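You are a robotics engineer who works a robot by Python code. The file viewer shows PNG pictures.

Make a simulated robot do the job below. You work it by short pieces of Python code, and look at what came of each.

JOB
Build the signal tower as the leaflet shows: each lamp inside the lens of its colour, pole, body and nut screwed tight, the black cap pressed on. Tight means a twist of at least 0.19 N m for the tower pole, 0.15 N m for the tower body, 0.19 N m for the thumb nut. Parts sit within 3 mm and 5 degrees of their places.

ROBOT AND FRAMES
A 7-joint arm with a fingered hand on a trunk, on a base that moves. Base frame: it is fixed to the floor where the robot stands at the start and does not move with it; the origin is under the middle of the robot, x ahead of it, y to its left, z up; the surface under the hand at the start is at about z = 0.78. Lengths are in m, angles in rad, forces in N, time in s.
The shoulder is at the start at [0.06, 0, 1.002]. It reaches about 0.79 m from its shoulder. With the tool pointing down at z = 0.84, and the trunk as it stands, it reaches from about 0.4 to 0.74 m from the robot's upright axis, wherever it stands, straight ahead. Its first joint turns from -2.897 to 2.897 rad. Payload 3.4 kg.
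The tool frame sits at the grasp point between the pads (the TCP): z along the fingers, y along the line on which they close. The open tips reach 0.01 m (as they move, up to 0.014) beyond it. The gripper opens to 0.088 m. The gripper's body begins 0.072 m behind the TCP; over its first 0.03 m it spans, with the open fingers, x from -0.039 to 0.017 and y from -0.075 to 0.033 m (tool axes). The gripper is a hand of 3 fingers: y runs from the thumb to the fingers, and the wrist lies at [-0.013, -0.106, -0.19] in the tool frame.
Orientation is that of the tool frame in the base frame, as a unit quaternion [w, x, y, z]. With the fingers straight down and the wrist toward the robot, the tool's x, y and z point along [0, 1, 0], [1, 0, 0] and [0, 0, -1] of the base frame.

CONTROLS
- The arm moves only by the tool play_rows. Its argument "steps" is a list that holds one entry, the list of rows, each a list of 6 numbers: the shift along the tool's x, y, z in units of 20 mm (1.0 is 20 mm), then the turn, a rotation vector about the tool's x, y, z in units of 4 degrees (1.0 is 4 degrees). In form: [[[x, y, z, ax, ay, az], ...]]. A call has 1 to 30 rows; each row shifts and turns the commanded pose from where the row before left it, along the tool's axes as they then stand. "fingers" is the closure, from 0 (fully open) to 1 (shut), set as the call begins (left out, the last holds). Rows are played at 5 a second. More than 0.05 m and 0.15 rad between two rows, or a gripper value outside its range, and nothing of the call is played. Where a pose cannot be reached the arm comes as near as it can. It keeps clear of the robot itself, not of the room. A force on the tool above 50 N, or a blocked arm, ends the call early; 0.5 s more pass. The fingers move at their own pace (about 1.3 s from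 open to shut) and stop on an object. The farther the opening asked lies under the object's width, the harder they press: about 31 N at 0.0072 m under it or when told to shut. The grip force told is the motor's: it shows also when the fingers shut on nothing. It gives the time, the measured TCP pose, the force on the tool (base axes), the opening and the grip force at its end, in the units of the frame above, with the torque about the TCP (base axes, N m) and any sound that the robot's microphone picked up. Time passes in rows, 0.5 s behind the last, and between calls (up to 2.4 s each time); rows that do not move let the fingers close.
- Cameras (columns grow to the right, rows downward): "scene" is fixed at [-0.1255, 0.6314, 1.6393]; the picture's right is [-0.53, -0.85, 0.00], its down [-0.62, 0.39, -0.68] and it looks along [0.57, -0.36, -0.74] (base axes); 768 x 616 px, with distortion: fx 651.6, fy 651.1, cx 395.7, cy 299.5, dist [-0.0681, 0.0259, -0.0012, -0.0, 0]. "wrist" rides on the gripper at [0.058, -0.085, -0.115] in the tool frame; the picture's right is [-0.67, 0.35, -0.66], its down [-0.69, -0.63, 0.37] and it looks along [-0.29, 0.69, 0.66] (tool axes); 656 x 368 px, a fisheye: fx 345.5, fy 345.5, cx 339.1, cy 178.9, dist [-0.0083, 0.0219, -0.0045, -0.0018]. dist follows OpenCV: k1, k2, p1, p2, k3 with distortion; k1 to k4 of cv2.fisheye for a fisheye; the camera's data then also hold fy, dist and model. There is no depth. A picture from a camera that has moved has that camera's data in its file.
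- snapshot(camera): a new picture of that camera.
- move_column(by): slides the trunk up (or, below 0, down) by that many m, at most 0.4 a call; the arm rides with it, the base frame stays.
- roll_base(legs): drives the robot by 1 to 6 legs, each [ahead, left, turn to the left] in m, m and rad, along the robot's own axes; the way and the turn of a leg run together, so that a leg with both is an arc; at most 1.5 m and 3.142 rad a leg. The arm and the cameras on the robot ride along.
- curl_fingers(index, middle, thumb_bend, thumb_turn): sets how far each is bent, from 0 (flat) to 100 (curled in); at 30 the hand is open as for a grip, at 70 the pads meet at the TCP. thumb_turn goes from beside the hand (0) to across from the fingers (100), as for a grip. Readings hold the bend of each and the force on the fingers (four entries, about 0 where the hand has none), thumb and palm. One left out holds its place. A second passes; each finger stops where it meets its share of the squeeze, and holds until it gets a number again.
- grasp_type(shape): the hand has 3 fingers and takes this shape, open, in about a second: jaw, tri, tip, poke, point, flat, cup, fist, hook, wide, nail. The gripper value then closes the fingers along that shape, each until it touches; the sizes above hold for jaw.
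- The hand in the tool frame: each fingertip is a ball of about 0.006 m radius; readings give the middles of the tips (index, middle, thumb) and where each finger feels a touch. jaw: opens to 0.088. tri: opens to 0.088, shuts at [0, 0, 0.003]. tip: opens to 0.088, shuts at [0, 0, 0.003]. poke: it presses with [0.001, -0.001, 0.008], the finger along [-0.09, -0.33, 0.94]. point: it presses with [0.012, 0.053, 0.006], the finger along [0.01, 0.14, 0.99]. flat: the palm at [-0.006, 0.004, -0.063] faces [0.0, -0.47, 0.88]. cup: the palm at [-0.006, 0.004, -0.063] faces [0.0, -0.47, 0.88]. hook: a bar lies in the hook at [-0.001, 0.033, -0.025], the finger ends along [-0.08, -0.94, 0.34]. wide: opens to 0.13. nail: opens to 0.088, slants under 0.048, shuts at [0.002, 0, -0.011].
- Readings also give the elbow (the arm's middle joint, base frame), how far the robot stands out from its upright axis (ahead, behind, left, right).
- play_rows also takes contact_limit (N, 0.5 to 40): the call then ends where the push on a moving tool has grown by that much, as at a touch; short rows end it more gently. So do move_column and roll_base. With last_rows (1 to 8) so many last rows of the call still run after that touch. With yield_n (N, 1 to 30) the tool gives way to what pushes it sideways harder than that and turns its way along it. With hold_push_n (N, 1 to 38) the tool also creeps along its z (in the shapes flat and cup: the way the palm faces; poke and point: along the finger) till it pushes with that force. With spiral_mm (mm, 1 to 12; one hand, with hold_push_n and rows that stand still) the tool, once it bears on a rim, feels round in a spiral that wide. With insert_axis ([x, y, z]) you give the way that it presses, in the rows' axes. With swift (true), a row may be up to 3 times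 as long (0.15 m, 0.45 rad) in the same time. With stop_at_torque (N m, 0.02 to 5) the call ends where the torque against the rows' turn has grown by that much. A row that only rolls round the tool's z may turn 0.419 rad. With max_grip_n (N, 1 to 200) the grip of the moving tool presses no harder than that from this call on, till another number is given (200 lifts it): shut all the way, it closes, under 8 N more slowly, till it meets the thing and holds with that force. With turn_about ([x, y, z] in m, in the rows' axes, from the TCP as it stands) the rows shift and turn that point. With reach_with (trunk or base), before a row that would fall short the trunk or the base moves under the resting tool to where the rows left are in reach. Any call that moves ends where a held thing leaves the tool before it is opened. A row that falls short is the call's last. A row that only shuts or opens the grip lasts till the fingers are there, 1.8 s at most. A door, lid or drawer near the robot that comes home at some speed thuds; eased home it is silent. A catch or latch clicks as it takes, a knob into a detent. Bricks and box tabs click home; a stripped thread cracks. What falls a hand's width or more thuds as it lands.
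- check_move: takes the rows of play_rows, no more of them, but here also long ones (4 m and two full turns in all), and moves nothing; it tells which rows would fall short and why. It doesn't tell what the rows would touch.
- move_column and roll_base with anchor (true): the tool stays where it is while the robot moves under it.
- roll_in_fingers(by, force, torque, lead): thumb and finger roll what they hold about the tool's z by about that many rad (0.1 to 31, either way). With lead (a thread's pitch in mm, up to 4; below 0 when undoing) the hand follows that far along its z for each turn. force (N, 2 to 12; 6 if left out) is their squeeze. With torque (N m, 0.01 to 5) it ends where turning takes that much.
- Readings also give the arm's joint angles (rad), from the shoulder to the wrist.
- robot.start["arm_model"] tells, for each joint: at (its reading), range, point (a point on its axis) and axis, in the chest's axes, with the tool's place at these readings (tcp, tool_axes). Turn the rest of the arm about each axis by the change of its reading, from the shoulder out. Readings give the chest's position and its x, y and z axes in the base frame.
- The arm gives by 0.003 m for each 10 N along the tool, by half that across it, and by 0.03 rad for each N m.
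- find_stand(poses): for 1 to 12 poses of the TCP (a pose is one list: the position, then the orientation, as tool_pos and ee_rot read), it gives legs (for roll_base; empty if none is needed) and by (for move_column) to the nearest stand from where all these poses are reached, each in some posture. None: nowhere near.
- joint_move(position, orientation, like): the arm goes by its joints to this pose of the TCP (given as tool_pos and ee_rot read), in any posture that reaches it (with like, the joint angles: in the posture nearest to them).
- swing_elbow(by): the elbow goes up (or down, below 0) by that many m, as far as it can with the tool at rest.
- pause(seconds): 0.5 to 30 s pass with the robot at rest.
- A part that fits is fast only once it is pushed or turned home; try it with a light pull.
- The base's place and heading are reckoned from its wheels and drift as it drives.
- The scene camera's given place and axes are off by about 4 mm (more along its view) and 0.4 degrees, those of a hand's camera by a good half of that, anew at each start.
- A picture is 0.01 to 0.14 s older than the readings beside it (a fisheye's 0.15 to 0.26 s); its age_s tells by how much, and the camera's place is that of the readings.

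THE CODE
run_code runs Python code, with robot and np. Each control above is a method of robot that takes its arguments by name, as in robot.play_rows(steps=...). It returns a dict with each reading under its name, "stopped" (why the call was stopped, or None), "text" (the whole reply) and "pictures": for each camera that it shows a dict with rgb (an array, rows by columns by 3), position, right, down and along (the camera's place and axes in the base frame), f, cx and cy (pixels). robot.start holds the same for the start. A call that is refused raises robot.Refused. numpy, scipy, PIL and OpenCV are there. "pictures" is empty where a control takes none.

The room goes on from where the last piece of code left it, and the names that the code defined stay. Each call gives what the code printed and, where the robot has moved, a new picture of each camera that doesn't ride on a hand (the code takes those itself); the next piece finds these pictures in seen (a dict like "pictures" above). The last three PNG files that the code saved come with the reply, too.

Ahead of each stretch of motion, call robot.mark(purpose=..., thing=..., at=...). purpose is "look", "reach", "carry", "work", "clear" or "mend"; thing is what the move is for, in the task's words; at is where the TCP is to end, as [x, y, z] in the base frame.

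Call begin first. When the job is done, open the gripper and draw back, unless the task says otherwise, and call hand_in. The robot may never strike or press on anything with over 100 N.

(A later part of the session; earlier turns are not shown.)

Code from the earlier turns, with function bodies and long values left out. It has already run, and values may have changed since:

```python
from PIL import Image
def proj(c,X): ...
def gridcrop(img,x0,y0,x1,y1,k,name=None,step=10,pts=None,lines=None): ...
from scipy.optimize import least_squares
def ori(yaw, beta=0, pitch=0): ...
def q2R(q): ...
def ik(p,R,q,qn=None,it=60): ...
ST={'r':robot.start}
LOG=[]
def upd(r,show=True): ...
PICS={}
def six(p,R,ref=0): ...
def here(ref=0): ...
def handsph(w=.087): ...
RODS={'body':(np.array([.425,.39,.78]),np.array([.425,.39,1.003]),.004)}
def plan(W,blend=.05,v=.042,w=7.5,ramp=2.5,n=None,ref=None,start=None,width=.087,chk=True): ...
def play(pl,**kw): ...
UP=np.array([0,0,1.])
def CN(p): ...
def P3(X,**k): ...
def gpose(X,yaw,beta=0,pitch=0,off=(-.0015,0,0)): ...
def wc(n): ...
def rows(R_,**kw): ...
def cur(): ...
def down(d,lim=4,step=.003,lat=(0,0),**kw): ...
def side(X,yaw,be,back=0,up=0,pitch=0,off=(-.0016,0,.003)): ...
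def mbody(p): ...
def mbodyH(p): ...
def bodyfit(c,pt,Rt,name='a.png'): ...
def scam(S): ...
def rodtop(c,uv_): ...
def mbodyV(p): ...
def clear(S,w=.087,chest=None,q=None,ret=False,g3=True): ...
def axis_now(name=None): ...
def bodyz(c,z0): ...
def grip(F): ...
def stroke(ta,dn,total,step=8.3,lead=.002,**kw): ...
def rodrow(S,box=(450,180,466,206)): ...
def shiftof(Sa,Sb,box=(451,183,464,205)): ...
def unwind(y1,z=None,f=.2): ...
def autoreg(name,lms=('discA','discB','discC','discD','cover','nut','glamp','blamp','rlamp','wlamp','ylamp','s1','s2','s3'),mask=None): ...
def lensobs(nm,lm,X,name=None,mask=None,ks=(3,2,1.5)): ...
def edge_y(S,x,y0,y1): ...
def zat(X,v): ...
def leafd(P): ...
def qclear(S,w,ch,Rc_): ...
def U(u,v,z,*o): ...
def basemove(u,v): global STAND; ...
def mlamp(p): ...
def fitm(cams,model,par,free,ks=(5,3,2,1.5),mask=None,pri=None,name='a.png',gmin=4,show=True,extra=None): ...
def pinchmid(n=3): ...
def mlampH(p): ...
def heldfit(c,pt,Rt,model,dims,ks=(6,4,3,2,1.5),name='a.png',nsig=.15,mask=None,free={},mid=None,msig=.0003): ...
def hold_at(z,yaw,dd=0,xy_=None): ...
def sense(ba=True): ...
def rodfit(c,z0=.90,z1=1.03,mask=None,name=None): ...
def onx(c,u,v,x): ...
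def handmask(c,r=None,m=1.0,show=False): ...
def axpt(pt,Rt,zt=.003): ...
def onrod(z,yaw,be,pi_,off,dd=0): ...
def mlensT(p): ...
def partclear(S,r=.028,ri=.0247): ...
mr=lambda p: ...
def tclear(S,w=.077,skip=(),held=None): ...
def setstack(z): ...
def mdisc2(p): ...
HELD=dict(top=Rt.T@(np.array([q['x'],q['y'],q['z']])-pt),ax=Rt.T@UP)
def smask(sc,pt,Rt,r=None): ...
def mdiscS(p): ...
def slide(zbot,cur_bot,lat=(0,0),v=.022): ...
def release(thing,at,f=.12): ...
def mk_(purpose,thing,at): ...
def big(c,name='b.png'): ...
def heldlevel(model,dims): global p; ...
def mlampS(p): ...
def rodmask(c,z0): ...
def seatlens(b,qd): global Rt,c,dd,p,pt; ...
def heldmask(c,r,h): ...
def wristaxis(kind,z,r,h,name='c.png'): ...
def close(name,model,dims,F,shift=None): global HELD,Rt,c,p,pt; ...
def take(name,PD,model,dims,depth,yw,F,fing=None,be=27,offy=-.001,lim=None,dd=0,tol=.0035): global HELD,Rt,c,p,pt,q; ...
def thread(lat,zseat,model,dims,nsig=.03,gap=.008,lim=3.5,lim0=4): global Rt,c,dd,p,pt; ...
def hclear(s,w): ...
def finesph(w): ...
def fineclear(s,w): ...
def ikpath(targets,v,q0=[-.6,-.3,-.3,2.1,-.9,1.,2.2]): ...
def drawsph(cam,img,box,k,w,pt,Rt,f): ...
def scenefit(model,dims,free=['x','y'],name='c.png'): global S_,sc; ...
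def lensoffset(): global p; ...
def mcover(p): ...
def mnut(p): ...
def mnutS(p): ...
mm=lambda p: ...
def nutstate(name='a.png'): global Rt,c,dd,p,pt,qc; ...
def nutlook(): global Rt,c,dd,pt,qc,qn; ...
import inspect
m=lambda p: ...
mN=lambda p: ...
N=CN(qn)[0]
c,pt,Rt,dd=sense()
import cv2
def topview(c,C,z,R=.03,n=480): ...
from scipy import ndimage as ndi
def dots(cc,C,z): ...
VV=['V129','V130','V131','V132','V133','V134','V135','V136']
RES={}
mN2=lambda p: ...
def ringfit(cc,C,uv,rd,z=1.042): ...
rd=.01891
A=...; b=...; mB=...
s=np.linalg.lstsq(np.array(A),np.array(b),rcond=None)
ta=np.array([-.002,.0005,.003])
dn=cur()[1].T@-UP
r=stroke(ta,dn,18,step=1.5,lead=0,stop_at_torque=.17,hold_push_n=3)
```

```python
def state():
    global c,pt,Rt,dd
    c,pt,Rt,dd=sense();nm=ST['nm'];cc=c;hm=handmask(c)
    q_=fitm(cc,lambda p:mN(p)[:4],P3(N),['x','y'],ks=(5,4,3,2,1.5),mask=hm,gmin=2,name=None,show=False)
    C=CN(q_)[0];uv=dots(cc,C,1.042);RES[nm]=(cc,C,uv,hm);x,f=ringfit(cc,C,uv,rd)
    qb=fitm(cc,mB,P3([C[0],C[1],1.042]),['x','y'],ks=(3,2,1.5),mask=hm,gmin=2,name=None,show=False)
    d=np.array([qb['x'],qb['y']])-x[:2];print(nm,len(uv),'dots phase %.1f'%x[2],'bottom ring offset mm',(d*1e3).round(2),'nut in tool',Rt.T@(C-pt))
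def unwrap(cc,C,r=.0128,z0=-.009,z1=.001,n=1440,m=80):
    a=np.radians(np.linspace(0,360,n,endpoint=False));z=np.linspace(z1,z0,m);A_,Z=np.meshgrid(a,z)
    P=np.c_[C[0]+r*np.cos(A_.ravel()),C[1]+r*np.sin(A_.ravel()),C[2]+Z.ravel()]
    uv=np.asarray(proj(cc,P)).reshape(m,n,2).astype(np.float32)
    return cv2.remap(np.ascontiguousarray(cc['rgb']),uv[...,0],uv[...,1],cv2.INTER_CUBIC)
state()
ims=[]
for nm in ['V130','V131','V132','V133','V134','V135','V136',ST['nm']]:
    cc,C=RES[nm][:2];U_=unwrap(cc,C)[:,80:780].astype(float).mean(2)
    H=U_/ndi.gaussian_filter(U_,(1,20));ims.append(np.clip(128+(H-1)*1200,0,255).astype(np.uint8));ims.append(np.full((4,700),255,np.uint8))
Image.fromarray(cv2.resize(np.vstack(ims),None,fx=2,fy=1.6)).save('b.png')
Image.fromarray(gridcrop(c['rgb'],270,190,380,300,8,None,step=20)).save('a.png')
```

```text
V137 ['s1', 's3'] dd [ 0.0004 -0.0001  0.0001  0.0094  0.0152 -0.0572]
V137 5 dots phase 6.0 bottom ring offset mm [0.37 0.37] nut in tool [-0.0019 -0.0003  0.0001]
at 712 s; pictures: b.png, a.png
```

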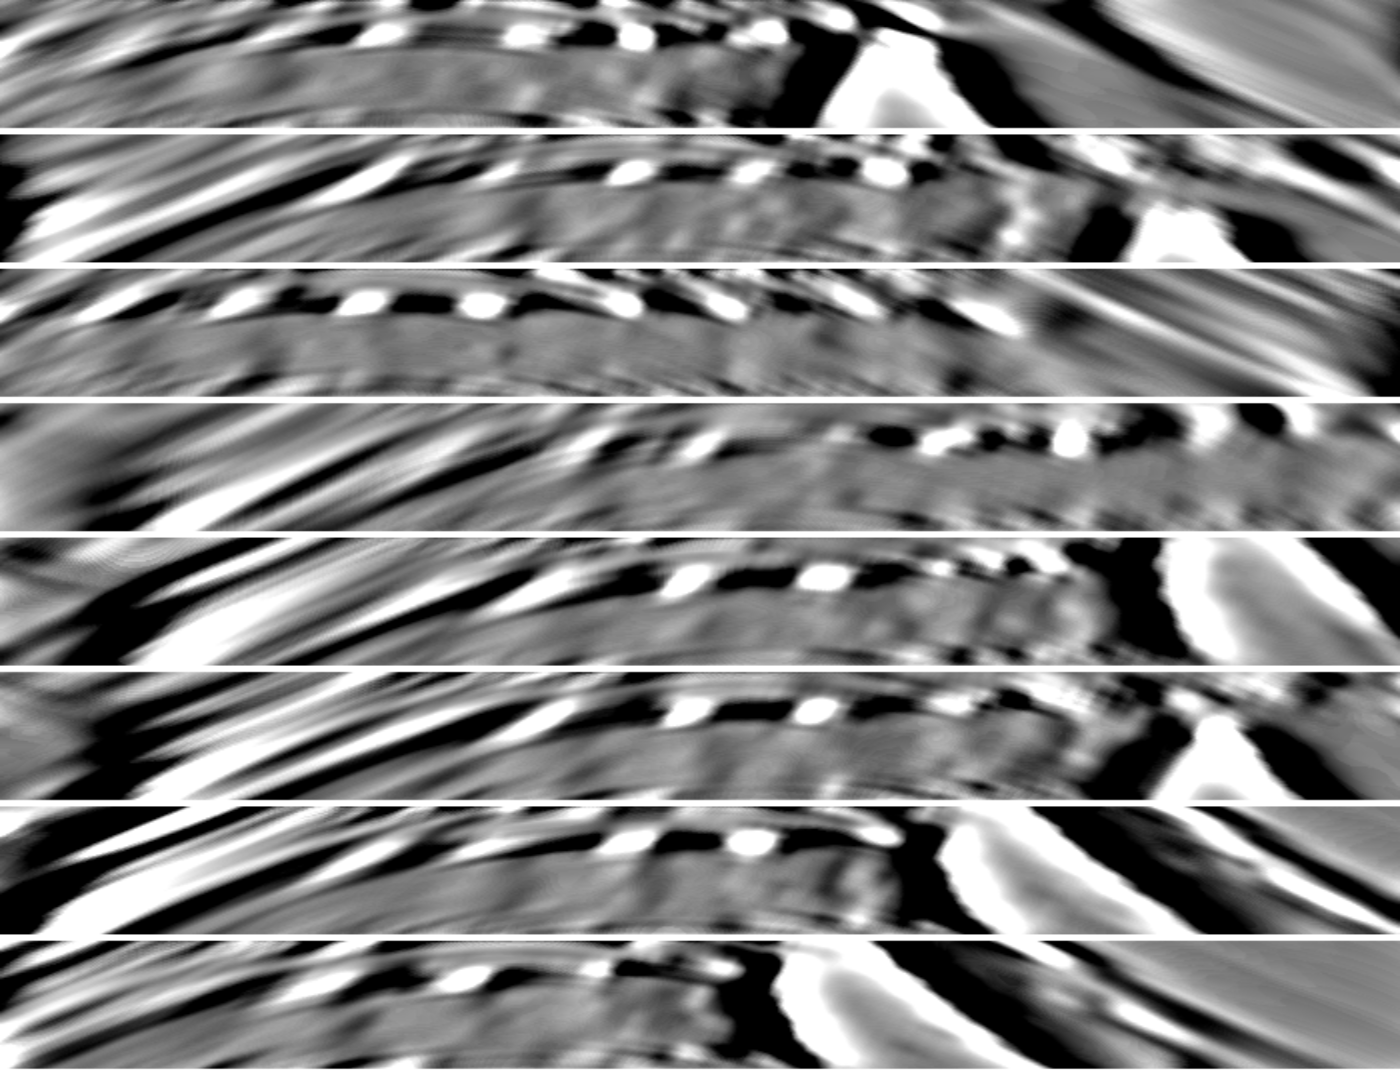

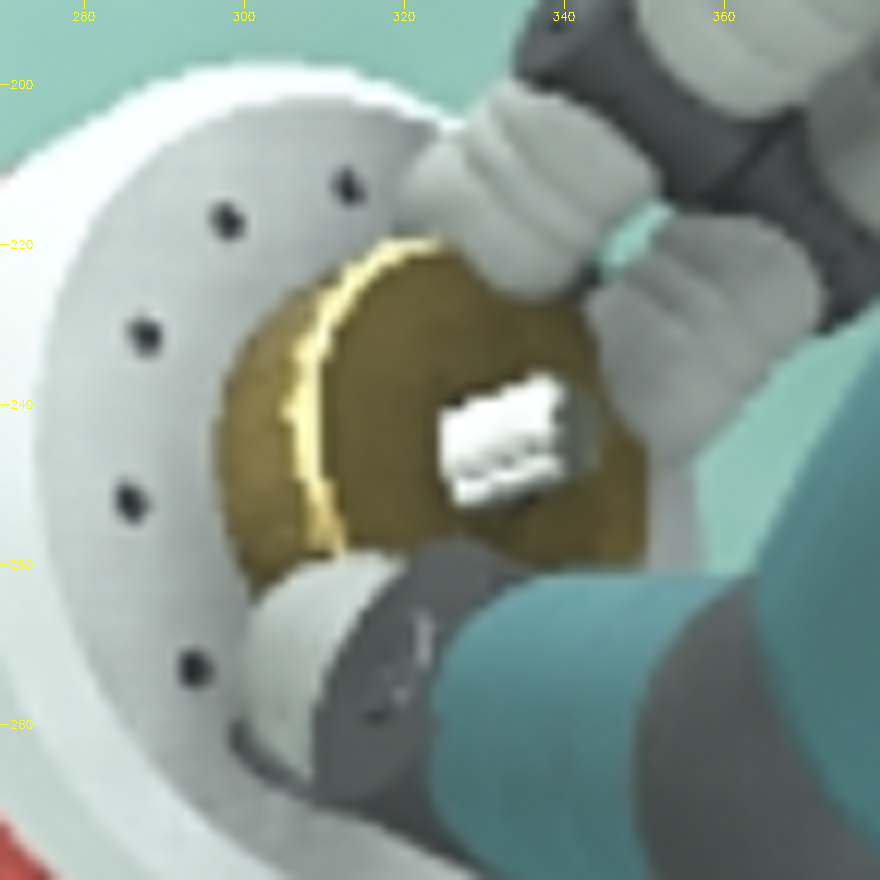

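```python
ta=np.array([-.0019,.0002,.003]);dn=cur()[1].T@-UP
r=stroke(ta,dn,26,step=2,lead=0,stop_at_torque=.15,hold_push_n=3);print(r['text']);state()
```

```text
t 716.2 p [0.4705, 0.1618, 1.0516] yaw -60.7 up [-0.001 -0.004 -1.   ] F [-0.8, 0.0, 3.3] M [0.02, 0.03, 0.11] w 0.0168 24.7 stop None
time_s: 716.2
tool_pos: [0.4705, 0.1618, 1.0516]
ee_rot: [-0.002, 0.967, 0.253, -0.001]
contact_force: [-0.8, 0.0, 3.3]
moment: [0.02, 0.03, 0.11]
grip_width: 0.0168
grip_force: 24.7
shape: jaw
bend: [63.0, 62.0, 62.0, 100.0]
finger forces: [17.7, 6.8, 0.0, 0.0, 25.6, 0.0]
fingertips: [[0.0089, 0.0141, 0.0028], [-0.0094, 0.0153, 0.0028], [0.0002, -0.0155, 0.0022]]
touch: [[0.008, 0.012, 0.0029], [-0.007, 0.0115, 0.003], [-0.0001, -0.012, 0.0034]]
joint angles: [-0.77, 0.319, -1.21, 1.065, -0.271, 1.653, 1.047]
elbow: [0.1355, 0.1994, 1.097]
joints allow a turn about the tool's z of: [0.349, -2.618]
trunk travel left (down, up): [-0.328, 0.262]
robot x, y, heading: [0.0189, 0.1, 0.431]
stands out: [0.506, 0.27, 0.277, 0.278]
chest position: [0.0161, 0.1015, 0.8545]
chest axes: [[0.9082, 0.4185, 0.0005], [-0.4185, 0.9082, -0.0008], [-0.0008, 0.0005, 1.0]]
V138 ['s1'] dd [-0.      0.     -0.     -0.0007 -0.0002  0.006 ]
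V138 4 dots phase 5.5 bottom ring offset mm [0.4  0.22] nut in tool [-0.0012  0.0006  0.0006]
at 716 s; pictures: scene
```

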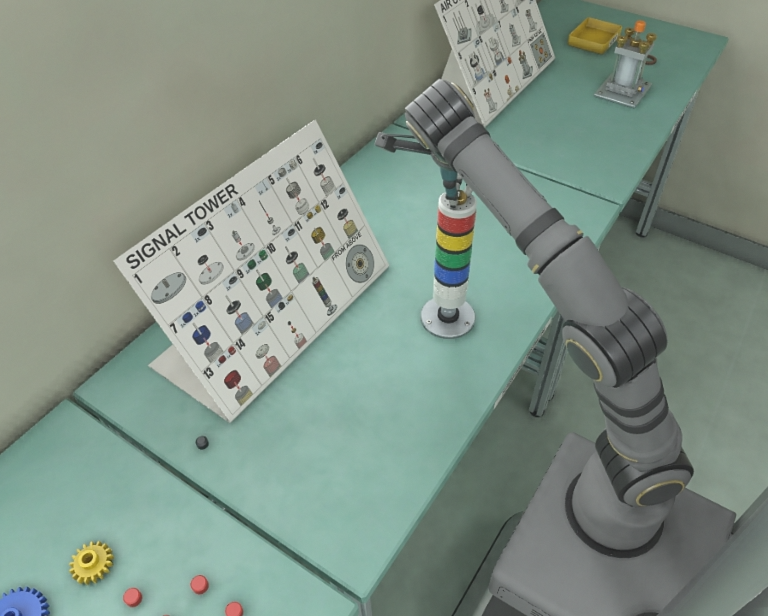

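```python
N=np.array([.4705,.1604,1.0508])
def nutpose(yw,dz,ox=-.004,oy=.0003):
    P=N-ori(yw)@np.array([ox,oy,0]);return np.r_[P[:2],N[2]+dz,yw,0,0]
g=nutpose(52,.003);mk_('work','thumb nut',g)
W_=[nutpose(-60,.003,-.0015)]+[nutpose(y,.0035,-.0015-.0025*(y+60)/112) for y in(-40,-20,0,20,40)]+[g]
pl=plan(W_,blend=.01,v=.01,w=7.5,ramp=2,width=.036,ref=-60)
r=rows([[0]*6],fingers=.6);print(r['fingertips'])
if r['grip_force']<2:
    pl=plan(W_,blend=.01,v=.01,w=7.5,ramp=2,width=.036,ref=-60,chk=False)
    r=play(pl);print(r['fingertips'],r['finger forces'],r['joint angles']);state()
```

```text
clear {'tower': (0.007, 17, 6), 'stack': (-0.002, 17, 6)} ikerr 0.0000 j6 1.23 q [ 0.58  0.11 -0.02  1.13  0.56  1.56 -0.98]
18 rows; every row is in reach
fingertips at the last pose, as now bent (base frame): [[0.469, 0.18, 1.05], [0.483, 0.169, 1.05], [0.457, 0.152, 1.051]]
t 718.0 p [0.471, 0.1613, 1.0514] yaw -60.9 up [-0.002 -0.001 -1.   ] F [-0.3, -0.2, 3.1] M [-0.07, 0.02, 0.02] w 0.0382 0.0 stop None
[[0.0049, 0.0233, 0.0037], [-0.0089, 0.0234, 0.0036], [-0.0006, -0.0246, 0.0022]]
t 723.0 p [0.4661, 0.1636, 1.0531] yaw 51.8 up [ 0.002 -0.001 -1.   ] F [-0.6, -1.1, -0.1] M [0.0, 0.0, 0.02] w 0.0371 0.0 stop None
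  err [-0.0011  0.001  -0.0007 -0.1745  0.1083  0.0375]
[[0.0049, 0.0233, 0.0037], [-0.0101, 0.0241, 0.0027], [-0.0006, -0.0246, 0.0022]] [0.0, 0.0, 0.0, 0.1, 0.0, 0.1] [-1.585, -0.693, -1.236, 1.131, -0.483, 1.534, -0.429]
V139 ['s1', 's3'] dd [-0.0003 -0.0002 -0.0001  0.0003  0.0181  0.0454]
V139 5 dots phase 5.4 bottom ring offset mm [ 0.4  -0.04] nut in tool [-0.0059 -0.0003  0.0027]
at 723 s; pictures: scene
```

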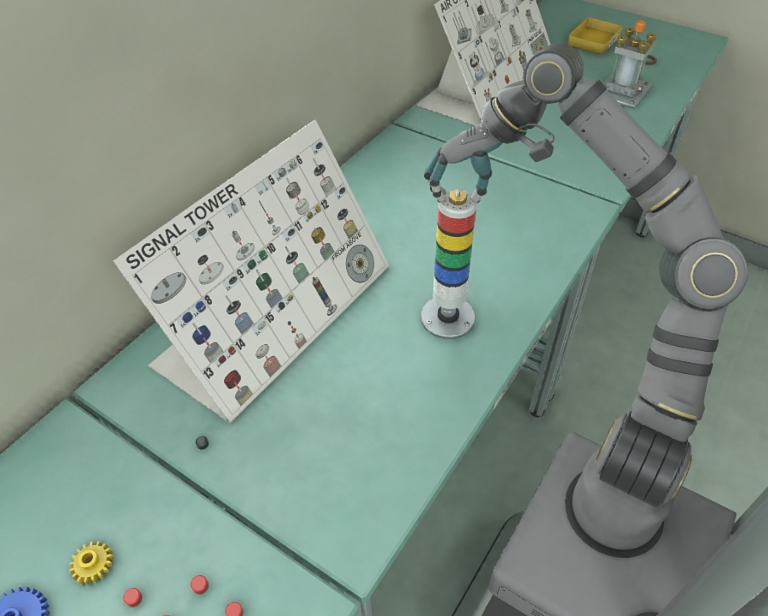

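```python
r=rows([[-.0010/.02,-.0003/.02,.0008/.02,0,0,0],[-.0009/.02,-.0003/.02,.0008/.02,0,0,0],[0,0,.0009/.02,0,0,0]],fingers=.69);print(r['fingertips'],r['finger forces'],r.get('touch'));state()
o=Rt.T@(RES[ST['nm']][1]-pt)
if abs(o[0]+.004)<.0013 and abs(o[1])<.0015 and o[2]<.0012:
    r=rows([[0]*6]*3,fingers=1,max_grip_n=25,hold_push_n=4);print(r['fingertips'],r['finger forces'],r.get('touch'));state()
```

```text
t 724.1 p [0.4684, 0.1607, 1.0515] yaw 51.8 up [ 0.002 -0.001 -1.   ] F [1.1, 0.5, 0.7] M [-0.02, 0.0, 0.02] w 0.0251 0.1 stop None
[[0.0054, 0.0189, 0.0037], [-0.0096, 0.0194, 0.0032], [-0.0003, -0.0188, 0.0029]] [0.8, 0.1, 0.0, 0.0, 0.7, 0.1] [[0.0079, 0.0199, 0.0105], None, [0.0027, -0.0224, 0.0098]]
V140 ['s1', 's3'] dd [ 0.0002 -0.0001  0.     -0.0027 -0.0287 -0.0073]
V140 4 dots phase 5.4 bottom ring offset mm [ 0.3  -0.22] nut in tool [-0.0037  0.0004  0.0005]
t 726.3 p [0.4634, 0.1659, 1.0526] yaw 52.2 up [ 0.002 -0.001 -1.   ] F [-7.9, 8.3, 4.9] M [0.06, 0.04, 0.04] w 0.0101 24.4 stop None
[[0.0067, 0.0028, 0.001], [-0.0099, 0.0165, 0.0042], [0.0079, -0.0033, -0.0009]] [0.0, 11.3, 0.1, 0.1, 0.1, 0.0] [None, [-0.0103, 0.0123, 0.0035], None]
V141 ['s1', 's3'] dd [-0.0001 -0.0001 -0.0001 -0.0005 -0.0007  0.0209]
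V141 6 dots phase 5.0 bottom ring offset mm [0.52 0.12] nut in tool [-0.0099 -0.0007  0.0016]
at 726 s; pictures: scene
```

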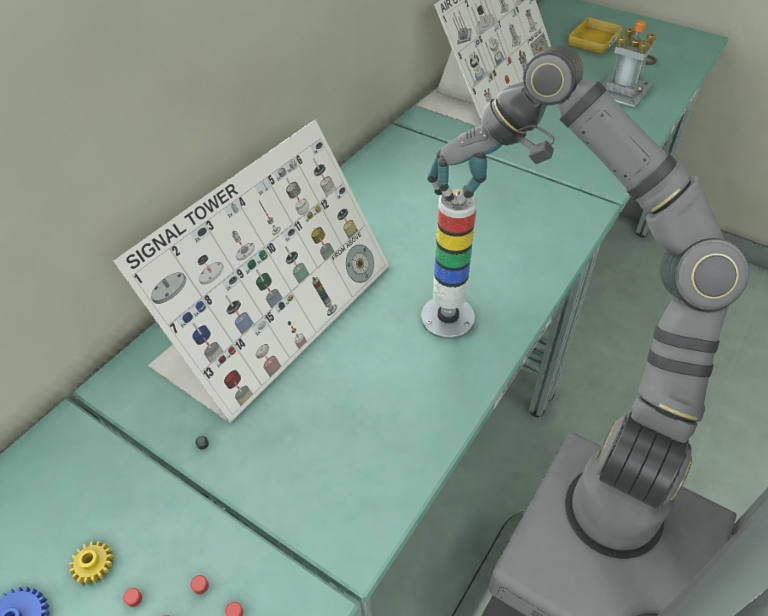

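```python
mk_('mend','thumb nut',here(0))
r=rows([[0]*6]*2,fingers=.62);print(r['fingertips'],r['finger forces'],r.get('touch'));state()
def knurl(nm,n=24,zz=(-.0026,-.0012),wd=28):
    cc,C=RES[nm][:2];U_=unwrap(cc,C,z0=zz[0],z1=zz[1],m=8).astype(float).mean(2).mean(0)
    a=np.linspace(0,360,1440,endpoint=False);v=cc['position']-C;a0=np.degrees(np.arctan2(v[1],v[0]))
    H=U_/ndi.gaussian_filter1d(U_,30,mode='wrap')-1;da=(a-a0+180+8)%360-180;w=np.exp(-.5*(da/(wd/1.6))**2)*(abs(da)<wd*1.3)
    z=(H*w*np.exp(1j*np.radians(a)*n)).sum()/w.sum();return np.degrees(np.angle(z))/n%(360/n),abs(z)
VV=sorted(RES)
for n in(20,22,23,24,25,26,28):print(n,np.mean([knurl(nm,n)[1] for nm in VV]).round(4))
for nm in VV:print(nm,np.round(knurl(nm),3))
```

```text
t 728.5 p [0.4655, 0.1671, 1.0524] yaw 52.3 up [ 0.003  0.003 -1.   ] F [0.4, 0.2, 0.3] M [-0.01, 0.0, -0.02] w 0.0349 0.1 stop None
[[0.0056, 0.0212, 0.003], [-0.0093, 0.0232, 0.0029], [-0.0007, -0.0238, 0.0017]] [0.1, 0.1, 0.0, 0.0, 0.1, 0.0] None
V142 ['s1', 's3'] dd [ 0.0002 -0.0002  0.0001 -0.0121 -0.0443  0.0038]
V142 5 dots phase 4.9 bottom ring offset mm [ 0.33 -0.43] nut in tool [-0.0097 -0.0022  0.002 ]
20 0.0538
22 0.0727
23 0.0768
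24 0.0766
25 0.0724
26 0.0649
28 0.045
V129 [10.193  0.097]
V130 [9.721 0.073]
V131 [9.629 0.066]
V132 [5.588 0.089]
V133 [3.361 0.058]
V134 [2.795 0.069]
V135 [2.703 0.071]
V136 [8.648 0.085]
V137 [2.287 0.049]
V138 [9.146 0.09 ]
V139 [9.41  0.085]
V140 [7.674 0.084]
V141 [8.668 0.072]
V142 [7.196 0.085]
at 729 s; pictures: scene
```

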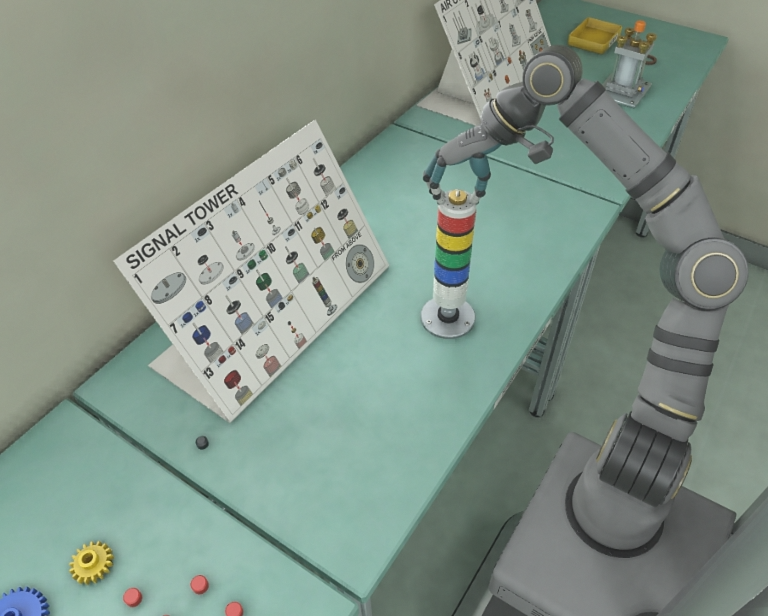

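```python
k0=list(PICS)[5];print(type(PICS[k0]),[k for k in PICS[k0]] if isinstance(PICS[k0],dict) else len(PICS[k0]))
for nm,W in PICS.items():
    r_=W.get('r') if isinstance(W,dict) else None
    if r_ and r_.get('grip_force',0)>10:
        s=six(np.array(r_['tool_pos']),q2R(r_['ee_rot']),0)
        print(nm,r_['time_s'],s.round(3),r_['shape'],r_['grip_force'],r_['moment'],r_['fingertips'],r_['finger forces'][:5])
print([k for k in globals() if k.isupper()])
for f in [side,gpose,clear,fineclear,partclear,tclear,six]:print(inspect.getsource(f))
```

```text
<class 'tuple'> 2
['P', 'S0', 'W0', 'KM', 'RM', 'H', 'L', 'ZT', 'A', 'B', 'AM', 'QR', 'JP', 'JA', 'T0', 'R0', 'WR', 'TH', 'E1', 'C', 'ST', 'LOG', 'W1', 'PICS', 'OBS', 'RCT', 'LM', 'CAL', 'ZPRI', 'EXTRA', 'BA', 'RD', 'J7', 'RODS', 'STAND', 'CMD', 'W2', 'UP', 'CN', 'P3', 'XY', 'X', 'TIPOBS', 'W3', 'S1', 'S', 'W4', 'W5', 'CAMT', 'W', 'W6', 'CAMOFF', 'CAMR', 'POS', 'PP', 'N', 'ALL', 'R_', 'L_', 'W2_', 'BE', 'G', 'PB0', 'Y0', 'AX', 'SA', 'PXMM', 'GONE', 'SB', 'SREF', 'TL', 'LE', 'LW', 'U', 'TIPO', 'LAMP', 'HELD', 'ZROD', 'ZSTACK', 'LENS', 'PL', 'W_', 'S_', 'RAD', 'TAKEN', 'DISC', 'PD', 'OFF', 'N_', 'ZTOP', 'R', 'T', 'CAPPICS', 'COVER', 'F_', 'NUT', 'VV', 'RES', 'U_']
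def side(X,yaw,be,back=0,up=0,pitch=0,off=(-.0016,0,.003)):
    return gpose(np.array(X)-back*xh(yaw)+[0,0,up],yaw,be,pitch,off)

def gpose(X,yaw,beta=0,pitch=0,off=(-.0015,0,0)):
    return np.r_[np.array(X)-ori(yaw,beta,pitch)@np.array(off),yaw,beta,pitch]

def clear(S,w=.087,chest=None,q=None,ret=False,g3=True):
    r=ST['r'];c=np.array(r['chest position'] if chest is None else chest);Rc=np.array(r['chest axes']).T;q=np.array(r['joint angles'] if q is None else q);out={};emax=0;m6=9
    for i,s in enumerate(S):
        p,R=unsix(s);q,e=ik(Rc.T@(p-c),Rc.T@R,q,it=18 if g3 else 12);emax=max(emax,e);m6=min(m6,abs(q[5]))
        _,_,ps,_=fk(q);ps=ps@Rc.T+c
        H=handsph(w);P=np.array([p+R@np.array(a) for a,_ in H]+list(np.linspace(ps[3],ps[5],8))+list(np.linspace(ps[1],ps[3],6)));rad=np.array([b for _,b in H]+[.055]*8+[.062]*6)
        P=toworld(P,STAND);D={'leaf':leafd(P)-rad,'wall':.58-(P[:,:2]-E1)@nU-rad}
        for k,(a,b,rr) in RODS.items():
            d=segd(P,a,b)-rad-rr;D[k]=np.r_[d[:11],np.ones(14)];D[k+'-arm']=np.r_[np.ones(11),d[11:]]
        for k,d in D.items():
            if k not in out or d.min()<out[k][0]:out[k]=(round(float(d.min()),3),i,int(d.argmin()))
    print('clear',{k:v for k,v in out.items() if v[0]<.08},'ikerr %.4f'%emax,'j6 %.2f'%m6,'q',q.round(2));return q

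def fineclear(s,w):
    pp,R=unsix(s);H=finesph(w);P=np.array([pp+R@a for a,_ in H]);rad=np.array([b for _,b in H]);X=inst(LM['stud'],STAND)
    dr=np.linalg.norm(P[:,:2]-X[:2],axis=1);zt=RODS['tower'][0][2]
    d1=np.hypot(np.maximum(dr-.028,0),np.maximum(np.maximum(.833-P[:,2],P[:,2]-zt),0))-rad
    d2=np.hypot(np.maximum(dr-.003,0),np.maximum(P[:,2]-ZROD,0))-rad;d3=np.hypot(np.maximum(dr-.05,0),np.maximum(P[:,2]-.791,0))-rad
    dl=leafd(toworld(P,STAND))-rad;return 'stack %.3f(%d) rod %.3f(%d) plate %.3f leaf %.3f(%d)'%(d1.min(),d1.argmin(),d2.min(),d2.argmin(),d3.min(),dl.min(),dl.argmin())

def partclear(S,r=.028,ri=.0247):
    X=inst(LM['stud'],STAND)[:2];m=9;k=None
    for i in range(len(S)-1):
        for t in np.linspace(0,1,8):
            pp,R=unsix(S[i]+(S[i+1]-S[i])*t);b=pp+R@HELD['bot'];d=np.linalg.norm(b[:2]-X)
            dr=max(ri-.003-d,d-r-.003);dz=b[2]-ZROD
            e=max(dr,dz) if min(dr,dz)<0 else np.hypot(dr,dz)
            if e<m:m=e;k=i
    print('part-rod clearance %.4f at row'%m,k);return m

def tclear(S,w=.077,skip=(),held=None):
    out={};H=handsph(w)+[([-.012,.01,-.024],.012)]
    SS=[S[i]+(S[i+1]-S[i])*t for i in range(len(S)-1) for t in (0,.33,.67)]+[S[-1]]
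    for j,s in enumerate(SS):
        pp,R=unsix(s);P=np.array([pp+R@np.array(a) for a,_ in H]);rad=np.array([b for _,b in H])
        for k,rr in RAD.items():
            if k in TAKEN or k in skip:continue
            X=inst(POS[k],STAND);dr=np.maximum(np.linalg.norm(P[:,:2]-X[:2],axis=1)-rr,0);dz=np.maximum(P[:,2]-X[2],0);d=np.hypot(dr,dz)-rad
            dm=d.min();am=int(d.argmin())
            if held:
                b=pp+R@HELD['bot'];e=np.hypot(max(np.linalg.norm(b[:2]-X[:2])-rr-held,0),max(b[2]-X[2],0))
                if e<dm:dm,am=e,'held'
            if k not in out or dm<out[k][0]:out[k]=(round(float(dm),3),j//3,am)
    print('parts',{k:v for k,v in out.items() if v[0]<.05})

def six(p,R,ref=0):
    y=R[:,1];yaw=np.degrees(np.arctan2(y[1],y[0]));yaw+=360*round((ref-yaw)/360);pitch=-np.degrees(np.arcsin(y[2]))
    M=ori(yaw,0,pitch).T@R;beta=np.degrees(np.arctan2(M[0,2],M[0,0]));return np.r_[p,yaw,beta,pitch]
at 729 s; pictures: none, as the robot has not moved
```

```python
print(type(LOG),len(LOG),type(LOG[0]) if len(LOG) else None)
try:
    for r_ in LOG:
        if isinstance(r_,dict) and 'moment' in r_ and abs(r_['moment'][2])>.13:
            s=six(np.array(r_['tool_pos']),q2R(r_['ee_rot']),0)
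            print(r_['time_s'],s.round(3),r_['shape'],r_['grip_width'],r_['grip_force'],r_['moment'],r_['contact_force'],r_['fingertips'],r_.get('touch'),r_['finger forces'][:5])
except Exception as e:print(e,LOG[0])
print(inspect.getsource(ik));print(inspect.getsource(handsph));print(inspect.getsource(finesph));print(RODS)
```

```text
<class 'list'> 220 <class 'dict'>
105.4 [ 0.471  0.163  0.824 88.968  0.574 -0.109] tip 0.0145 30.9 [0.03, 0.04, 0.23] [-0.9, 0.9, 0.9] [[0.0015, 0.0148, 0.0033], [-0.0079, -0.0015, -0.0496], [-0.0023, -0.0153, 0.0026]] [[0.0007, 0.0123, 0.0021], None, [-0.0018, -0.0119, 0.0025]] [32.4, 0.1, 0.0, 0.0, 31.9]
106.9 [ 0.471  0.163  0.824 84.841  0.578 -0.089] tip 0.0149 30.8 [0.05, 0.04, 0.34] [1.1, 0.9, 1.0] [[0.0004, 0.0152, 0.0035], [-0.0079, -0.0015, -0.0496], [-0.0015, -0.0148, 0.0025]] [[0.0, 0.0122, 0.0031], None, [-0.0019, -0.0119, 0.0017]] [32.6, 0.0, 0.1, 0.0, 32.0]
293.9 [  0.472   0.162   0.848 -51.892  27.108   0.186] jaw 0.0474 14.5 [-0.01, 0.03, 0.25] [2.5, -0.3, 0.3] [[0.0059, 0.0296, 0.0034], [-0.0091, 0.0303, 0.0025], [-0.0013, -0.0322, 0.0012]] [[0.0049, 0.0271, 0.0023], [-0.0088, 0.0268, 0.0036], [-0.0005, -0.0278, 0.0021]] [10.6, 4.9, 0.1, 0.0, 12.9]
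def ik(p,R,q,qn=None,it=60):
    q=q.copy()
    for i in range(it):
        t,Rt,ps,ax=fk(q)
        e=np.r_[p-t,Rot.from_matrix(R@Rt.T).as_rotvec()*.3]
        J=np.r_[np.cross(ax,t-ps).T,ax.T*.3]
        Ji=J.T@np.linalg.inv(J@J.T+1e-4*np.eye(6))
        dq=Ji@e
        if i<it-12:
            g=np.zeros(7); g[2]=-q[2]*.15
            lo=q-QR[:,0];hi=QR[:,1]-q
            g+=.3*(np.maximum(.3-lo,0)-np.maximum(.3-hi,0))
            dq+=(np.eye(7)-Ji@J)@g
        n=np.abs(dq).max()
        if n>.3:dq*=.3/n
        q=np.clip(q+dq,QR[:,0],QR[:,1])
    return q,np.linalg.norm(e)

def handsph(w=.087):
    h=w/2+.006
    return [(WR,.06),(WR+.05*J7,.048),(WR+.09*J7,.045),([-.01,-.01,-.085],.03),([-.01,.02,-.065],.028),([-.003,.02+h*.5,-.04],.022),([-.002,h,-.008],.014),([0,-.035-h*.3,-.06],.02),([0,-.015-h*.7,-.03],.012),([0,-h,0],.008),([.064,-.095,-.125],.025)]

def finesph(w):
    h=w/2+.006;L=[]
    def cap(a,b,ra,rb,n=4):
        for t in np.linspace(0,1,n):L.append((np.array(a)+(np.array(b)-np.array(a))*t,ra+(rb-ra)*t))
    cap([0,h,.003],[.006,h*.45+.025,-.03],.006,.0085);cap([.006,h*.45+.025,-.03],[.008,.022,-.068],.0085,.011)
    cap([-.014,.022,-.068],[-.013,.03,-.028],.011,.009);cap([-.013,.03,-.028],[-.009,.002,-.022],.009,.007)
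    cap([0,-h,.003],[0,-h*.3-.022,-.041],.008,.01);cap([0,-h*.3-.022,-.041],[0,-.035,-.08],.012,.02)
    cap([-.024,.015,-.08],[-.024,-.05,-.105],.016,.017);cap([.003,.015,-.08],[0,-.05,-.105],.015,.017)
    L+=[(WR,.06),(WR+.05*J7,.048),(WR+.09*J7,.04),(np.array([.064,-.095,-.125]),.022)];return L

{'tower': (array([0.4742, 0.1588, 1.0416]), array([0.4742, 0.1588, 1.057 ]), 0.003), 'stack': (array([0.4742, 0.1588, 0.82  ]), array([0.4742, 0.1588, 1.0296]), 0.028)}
at 729 s; pictures: none, as the robot has not moved
```

```python
N=RES[ST['nm']][1].copy();print(N,HELD['top'])
h=here(52);g=nutpose(52,.019,0,0)+dd
mk_('mend','thumb nut',g)
r=play(plan([h+[0,0,.009,0,0,0],g],blend=.004,v=.01,ramp=1,chk=False))
r=upd(robot.grasp_type(shape='tip'))
g=nutpose(52,.008,0,0)+dd;mk_('reach','thumb nut',g)
r=play(plan([g+[0,0,.005,0,0,0],g],blend=.002,v=.0022,ramp=1,chk=False),fingers=.64);print(r['fingertips'],r['finger forces']);state()
Image.fromarray(gridcrop(c['rgb'],260,190,380,310,7,None,step=20)).save('a.png')
```

```text
[0.4713 0.1591 1.0508] [-0.0003  0.0008  0.0007]
t 729.9 p [0.4744, 0.155, 1.0662] yaw 51.6 up [-0.006 -0.004 -1.   ] F [0.2, 0.2, -0.1] M [-0.01, 0.0, 0.02] w 0.0349 0.0 stop None
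  err [ 0.0028 -0.0038 -0.0037 -0.4172 -0.2853  0.2454]
t 730.8 p [0.4744, 0.155, 1.0664] yaw 51.6 up [-0.008 -0.004 -1.   ] F [-0.9, -0.1, 0.1] M [-0.01, -0.01, 0.03] w 0.0763 0.0 stop None
t 732.8 p [0.4725, 0.1575, 1.0607] yaw 52.1 up [ 0.001 -0.003 -1.   ] F [-0.3, 0.1, 1.3] M [0.04, 0.0, 0.01] w 0.0326 0.0 stop None
  err [ 0.0009 -0.0013  0.0018  0.0917  0.1155  0.1417]
[[-0.0003, 0.0212, 0.0034], [-0.0066, -0.0032, -0.0389], [0.0001, -0.0214, 0.0023]] [0.0, 0.1, 0.1, 0.0, 0.0, 0.0]
V143 ['s1', 's3'] dd [ 0.0003 -0.      0.0001 -0.0044 -0.0401 -0.033 ]
V143 6 dots phase 4.8 bottom ring offset mm [0.48 0.16] nut in tool [0.0008 0.0017 0.0096]
at 733 s; pictures: scene, a.png
```

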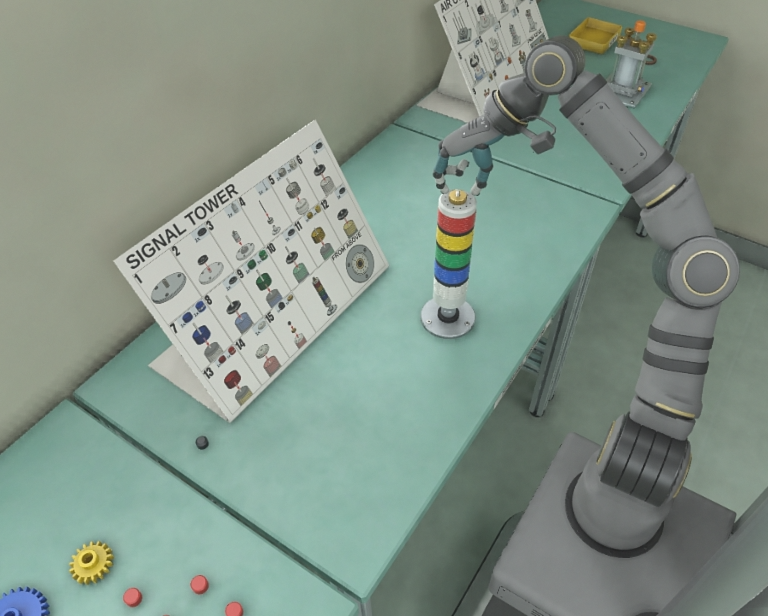

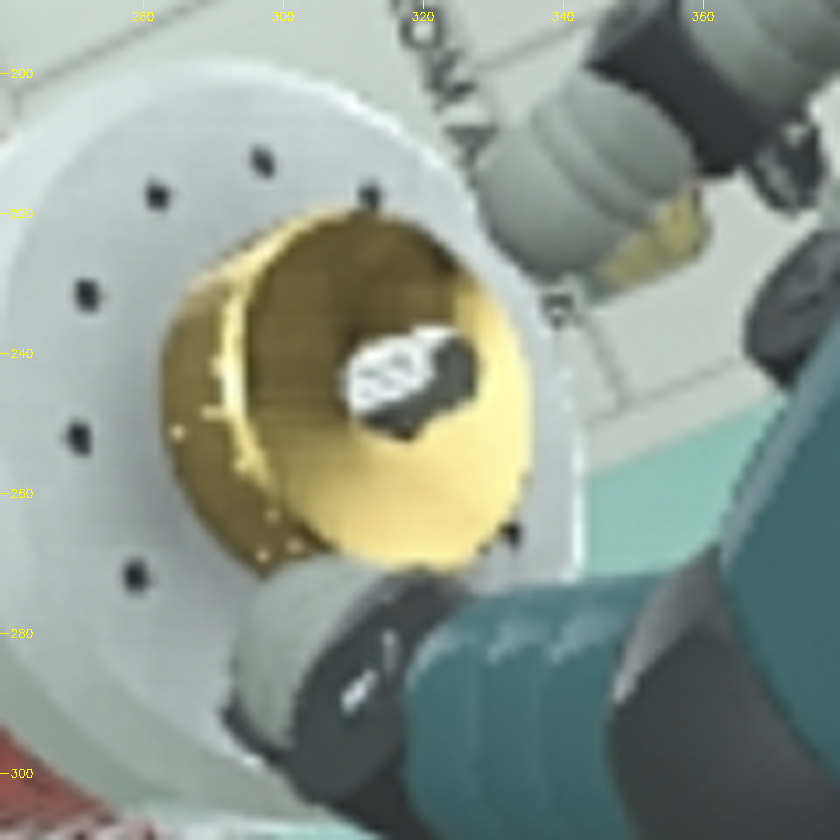

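```python
la=Rt@np.array([.0008,.0014,0])
r=down(.0115,lim=4,step=.0015,lat=la[:2],fingers=.67);print(r['fingertips'],r['finger forces'],r.get('touch'));state()
```

```text
t 735.4 p [0.4717, 0.158, 1.0519] yaw 52.1 up [ 0.002 -0.001 -1.   ] F [-1.0, 0.7, 2.0] M [-0.01, -0.04, 0.01] w 0.0256 0.0 stop stopped in row 9: the force on the tool changed by as much as was asked; the commanded pose now lies on the row's line, as far along as the tool got
  err [-0.     -0.0012  0.0028  0.0364  0.0352 -0.0919]
[[-0.0005, 0.02, 0.0038], [-0.0087, -0.0036, -0.0387], [0.0, -0.0208, 0.0033]] [2.0, 0.0, 0.0, 0.0, 0.1, 0.0] [[0.002, 0.0216, 0.0124], None, None]
V144 ['s1', 's3'] dd [ 0.0002 -0.0001  0.0001 -0.0063 -0.0301 -0.0034]
V144 7 dots phase 5.1 bottom ring offset mm [ 0.33 -0.04] nut in tool [-0.      0.0006  0.0014]
at 735 s; pictures: scene
```

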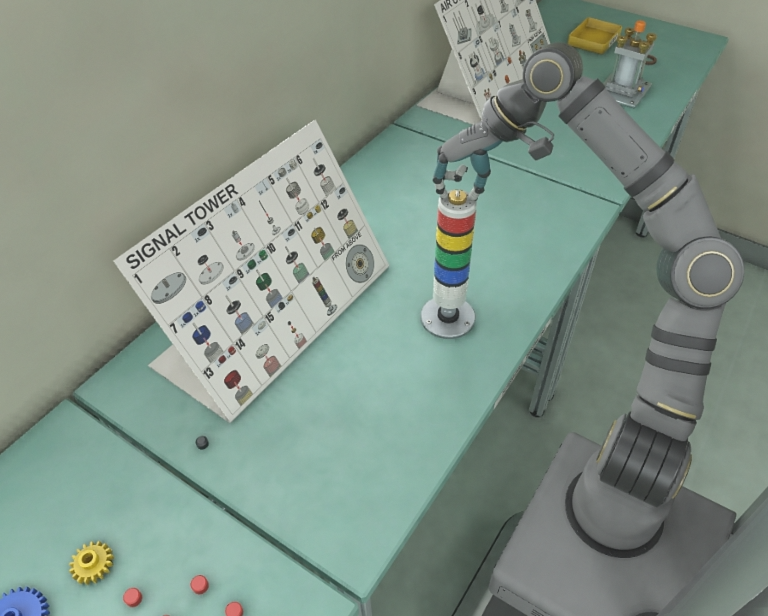

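```python
mk_('work','thumb nut',here(0))
r=rows([[0,0,.0003/.02,-1.25/4,0,0]]*2,turn_about=[0,0,.005])
r=rows([[0]*6]*4,fingers=1,max_grip_n=9,hold_push_n=4);print(r['fingertips'],r['finger forces'],r.get('touch'))
def state():
    global c,pt,Rt,dd,Cn
    c,pt,Rt,dd=sense();nm=ST['nm'];cc=c;hm=handmask(c)
    q_=fitm(cc,lambda p:mN(p)[:4],P3(N),['x','y'],ks=(5,4,3,2,1.5),mask=hm,gmin=2,name=None,show=False)
    C=CN(q_)[0];uv=dots(cc,C,1.042);RES[nm]=(cc,C,uv,hm);x,f=ringfit(cc,C,uv,rd)
    def P(x):
        a=np.radians(np.arange(12)*30+x[2]);return proj(cc,np.c_[x[0]+rd*np.cos(a),x[1]+rd*np.sin(a),np.full(12,x[3])])
    x0=np.r_[x,1.042];idx=[np.argmin(np.linalg.norm(P(x0)-u,axis=1)) for u in uv]
    s=least_squares(lambda x:np.r_[(P(x)[idx]-uv).ravel()/.08,(x[3]-1.042)/.0008],x0,x_scale=[.001,.001,3,.001]);z=s.x[3]
    Cn=cc['position']+(C-cc['position'])*(z-cc['position'][2])/(1.042-cc['position'][2])
    print(nm,len(uv),'dots phase %.1f'%x[2],'knurl',np.round(knurl(nm),2),'nut in tool',Rt.T@(C-pt),'by dots',Rt.T@(Cn-pt))
state();Image.fromarray(gridcrop(c['rgb'],260,190,380,310,7,None,step=20)).save('a.png')
```

```text
t 736.2 p [0.4711, 0.1582, 1.0517] yaw 52.0 up [-0.005  0.04  -0.999] F [0.5, -0.2, 1.7] M [-0.02, 0.01, 0.01] w 0.0299 0.0 stop None
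t 740.2 p [0.4714, 0.1586, 1.0518] yaw 51.9 up [-0.001  0.045 -0.999] F [0.6, 0.5, 4.5] M [-0.06, 0.05, -0.02] w 0.0237 8.7 stop None
[[-0.0002, 0.0165, 0.0033], [-0.0076, -0.0027, -0.0488], [-0.0004, -0.0166, 0.0013]] [7.8, 0.0, 0.1, 0.1, 9.8, 0.0] [[-0.0005, 0.0133, 0.0029], None, [0.001, -0.0156, 0.0046]]
V145 ['s1', 's3'] dd [ 0.0003 -0.0002  0.0001 -0.0107 -0.0513 -0.0043]
V145 5 dots phase 5.0 knurl [7.3  0.07] nut in tool [ 0.0003 -0.0001  0.001 ] by dots [ 0.0006 -0.0005  0.0004]
at 740 s; pictures: scene, a.png
```

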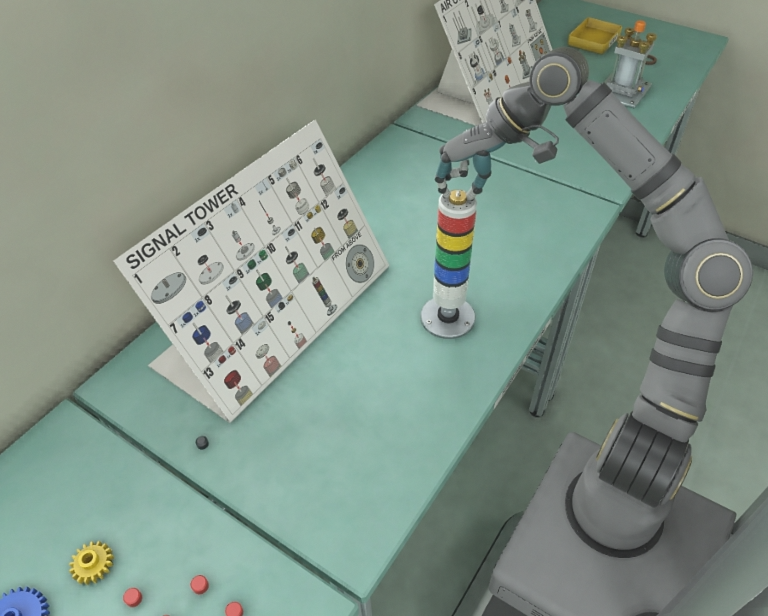

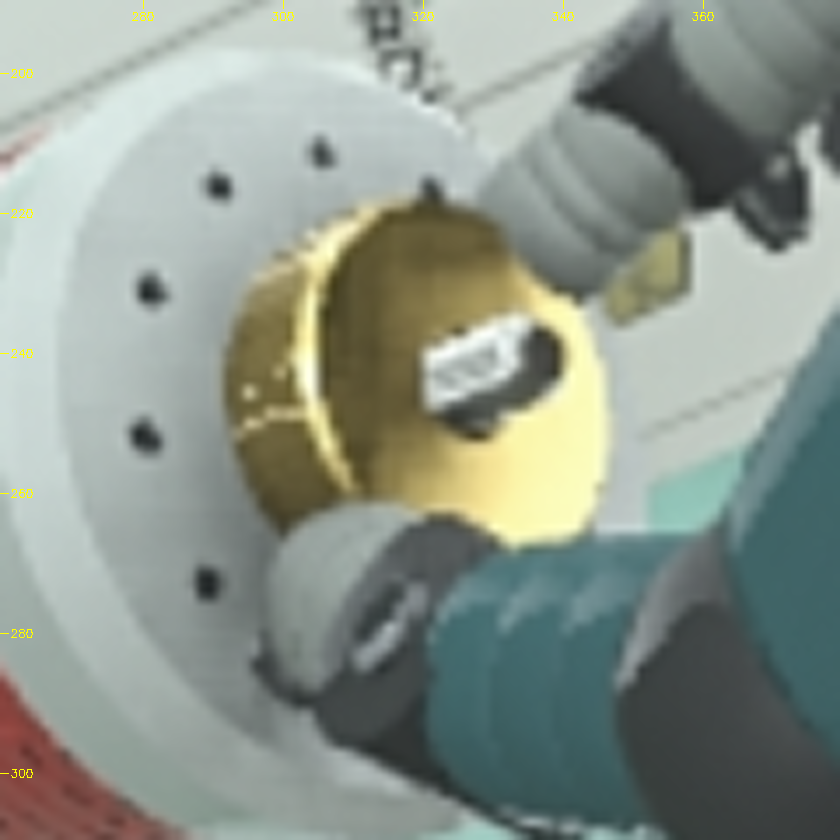

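```python
r=rows([[0]*6]*2,fingers=1,max_grip_n=28,hold_push_n=4);print(r['fingertips'],r['finger forces'],r.get('touch'))
ft=np.array(r['fingertips'])
if r['grip_width']>.018 and abs(ft[0,0])<.0028 and abs(ft[2,0])<.0028:
    ta=np.array([.0003,-.0001,.003]);dn=cur()[1].T@-UP
    r=stroke(ta,dn,36,step=2.5,lead=0,stop_at_torque=.25,hold_push_n=3.5);print(r['fingertips'],r['finger forces'],r.get('touch'))
state()
```

```text
t 741.3 p [0.468, 0.1644, 1.0527] yaw 52.4 up [ 0.002  0.042 -0.999] F [-7.5, 6.8, 4.1] M [-0.1, 0.11, 0.12] w 0.0192 24.3 stop None
[[0.0015, 0.0134, 0.003], [-0.007, -0.0015, -0.0471], [-0.0007, -0.0162, 0.0019]] [24.0, 0.1, 0.0, 0.1, 24.2, 0.1] [[0.0009, 0.0124, 0.0028], None, [-0.0003, -0.0143, 0.004]]
t 745.3 p [0.4734, 0.1699, 1.0493] yaw 16.5 up [ 0.006  0.048 -0.999] F [10.1, 17.5, 0.1] M [-0.02, -0.01, 0.1] w 0.0134 28.0 stop None
[[0.0013, 0.0069, 0.0015], [-0.0065, -0.0017, -0.0491], [0.0074, 0.0051, -0.0045]] [30.6, 0.0, 0.0, 0.0, 0.1, 0.0] [[0.0022, 0.0054, 0.0013], None, None]
V146 ['s1', 's3'] dd [ 0.      0.0006 -0.0001  0.0171  0.0765 -0.0253]
V146 7 dots phase 2.2 knurl [4.   0.08] nut in tool [-0.0079 -0.0063 -0.0021] by dots [-0.0081 -0.006  -0.0017]
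at 745 s; pictures: scene
```

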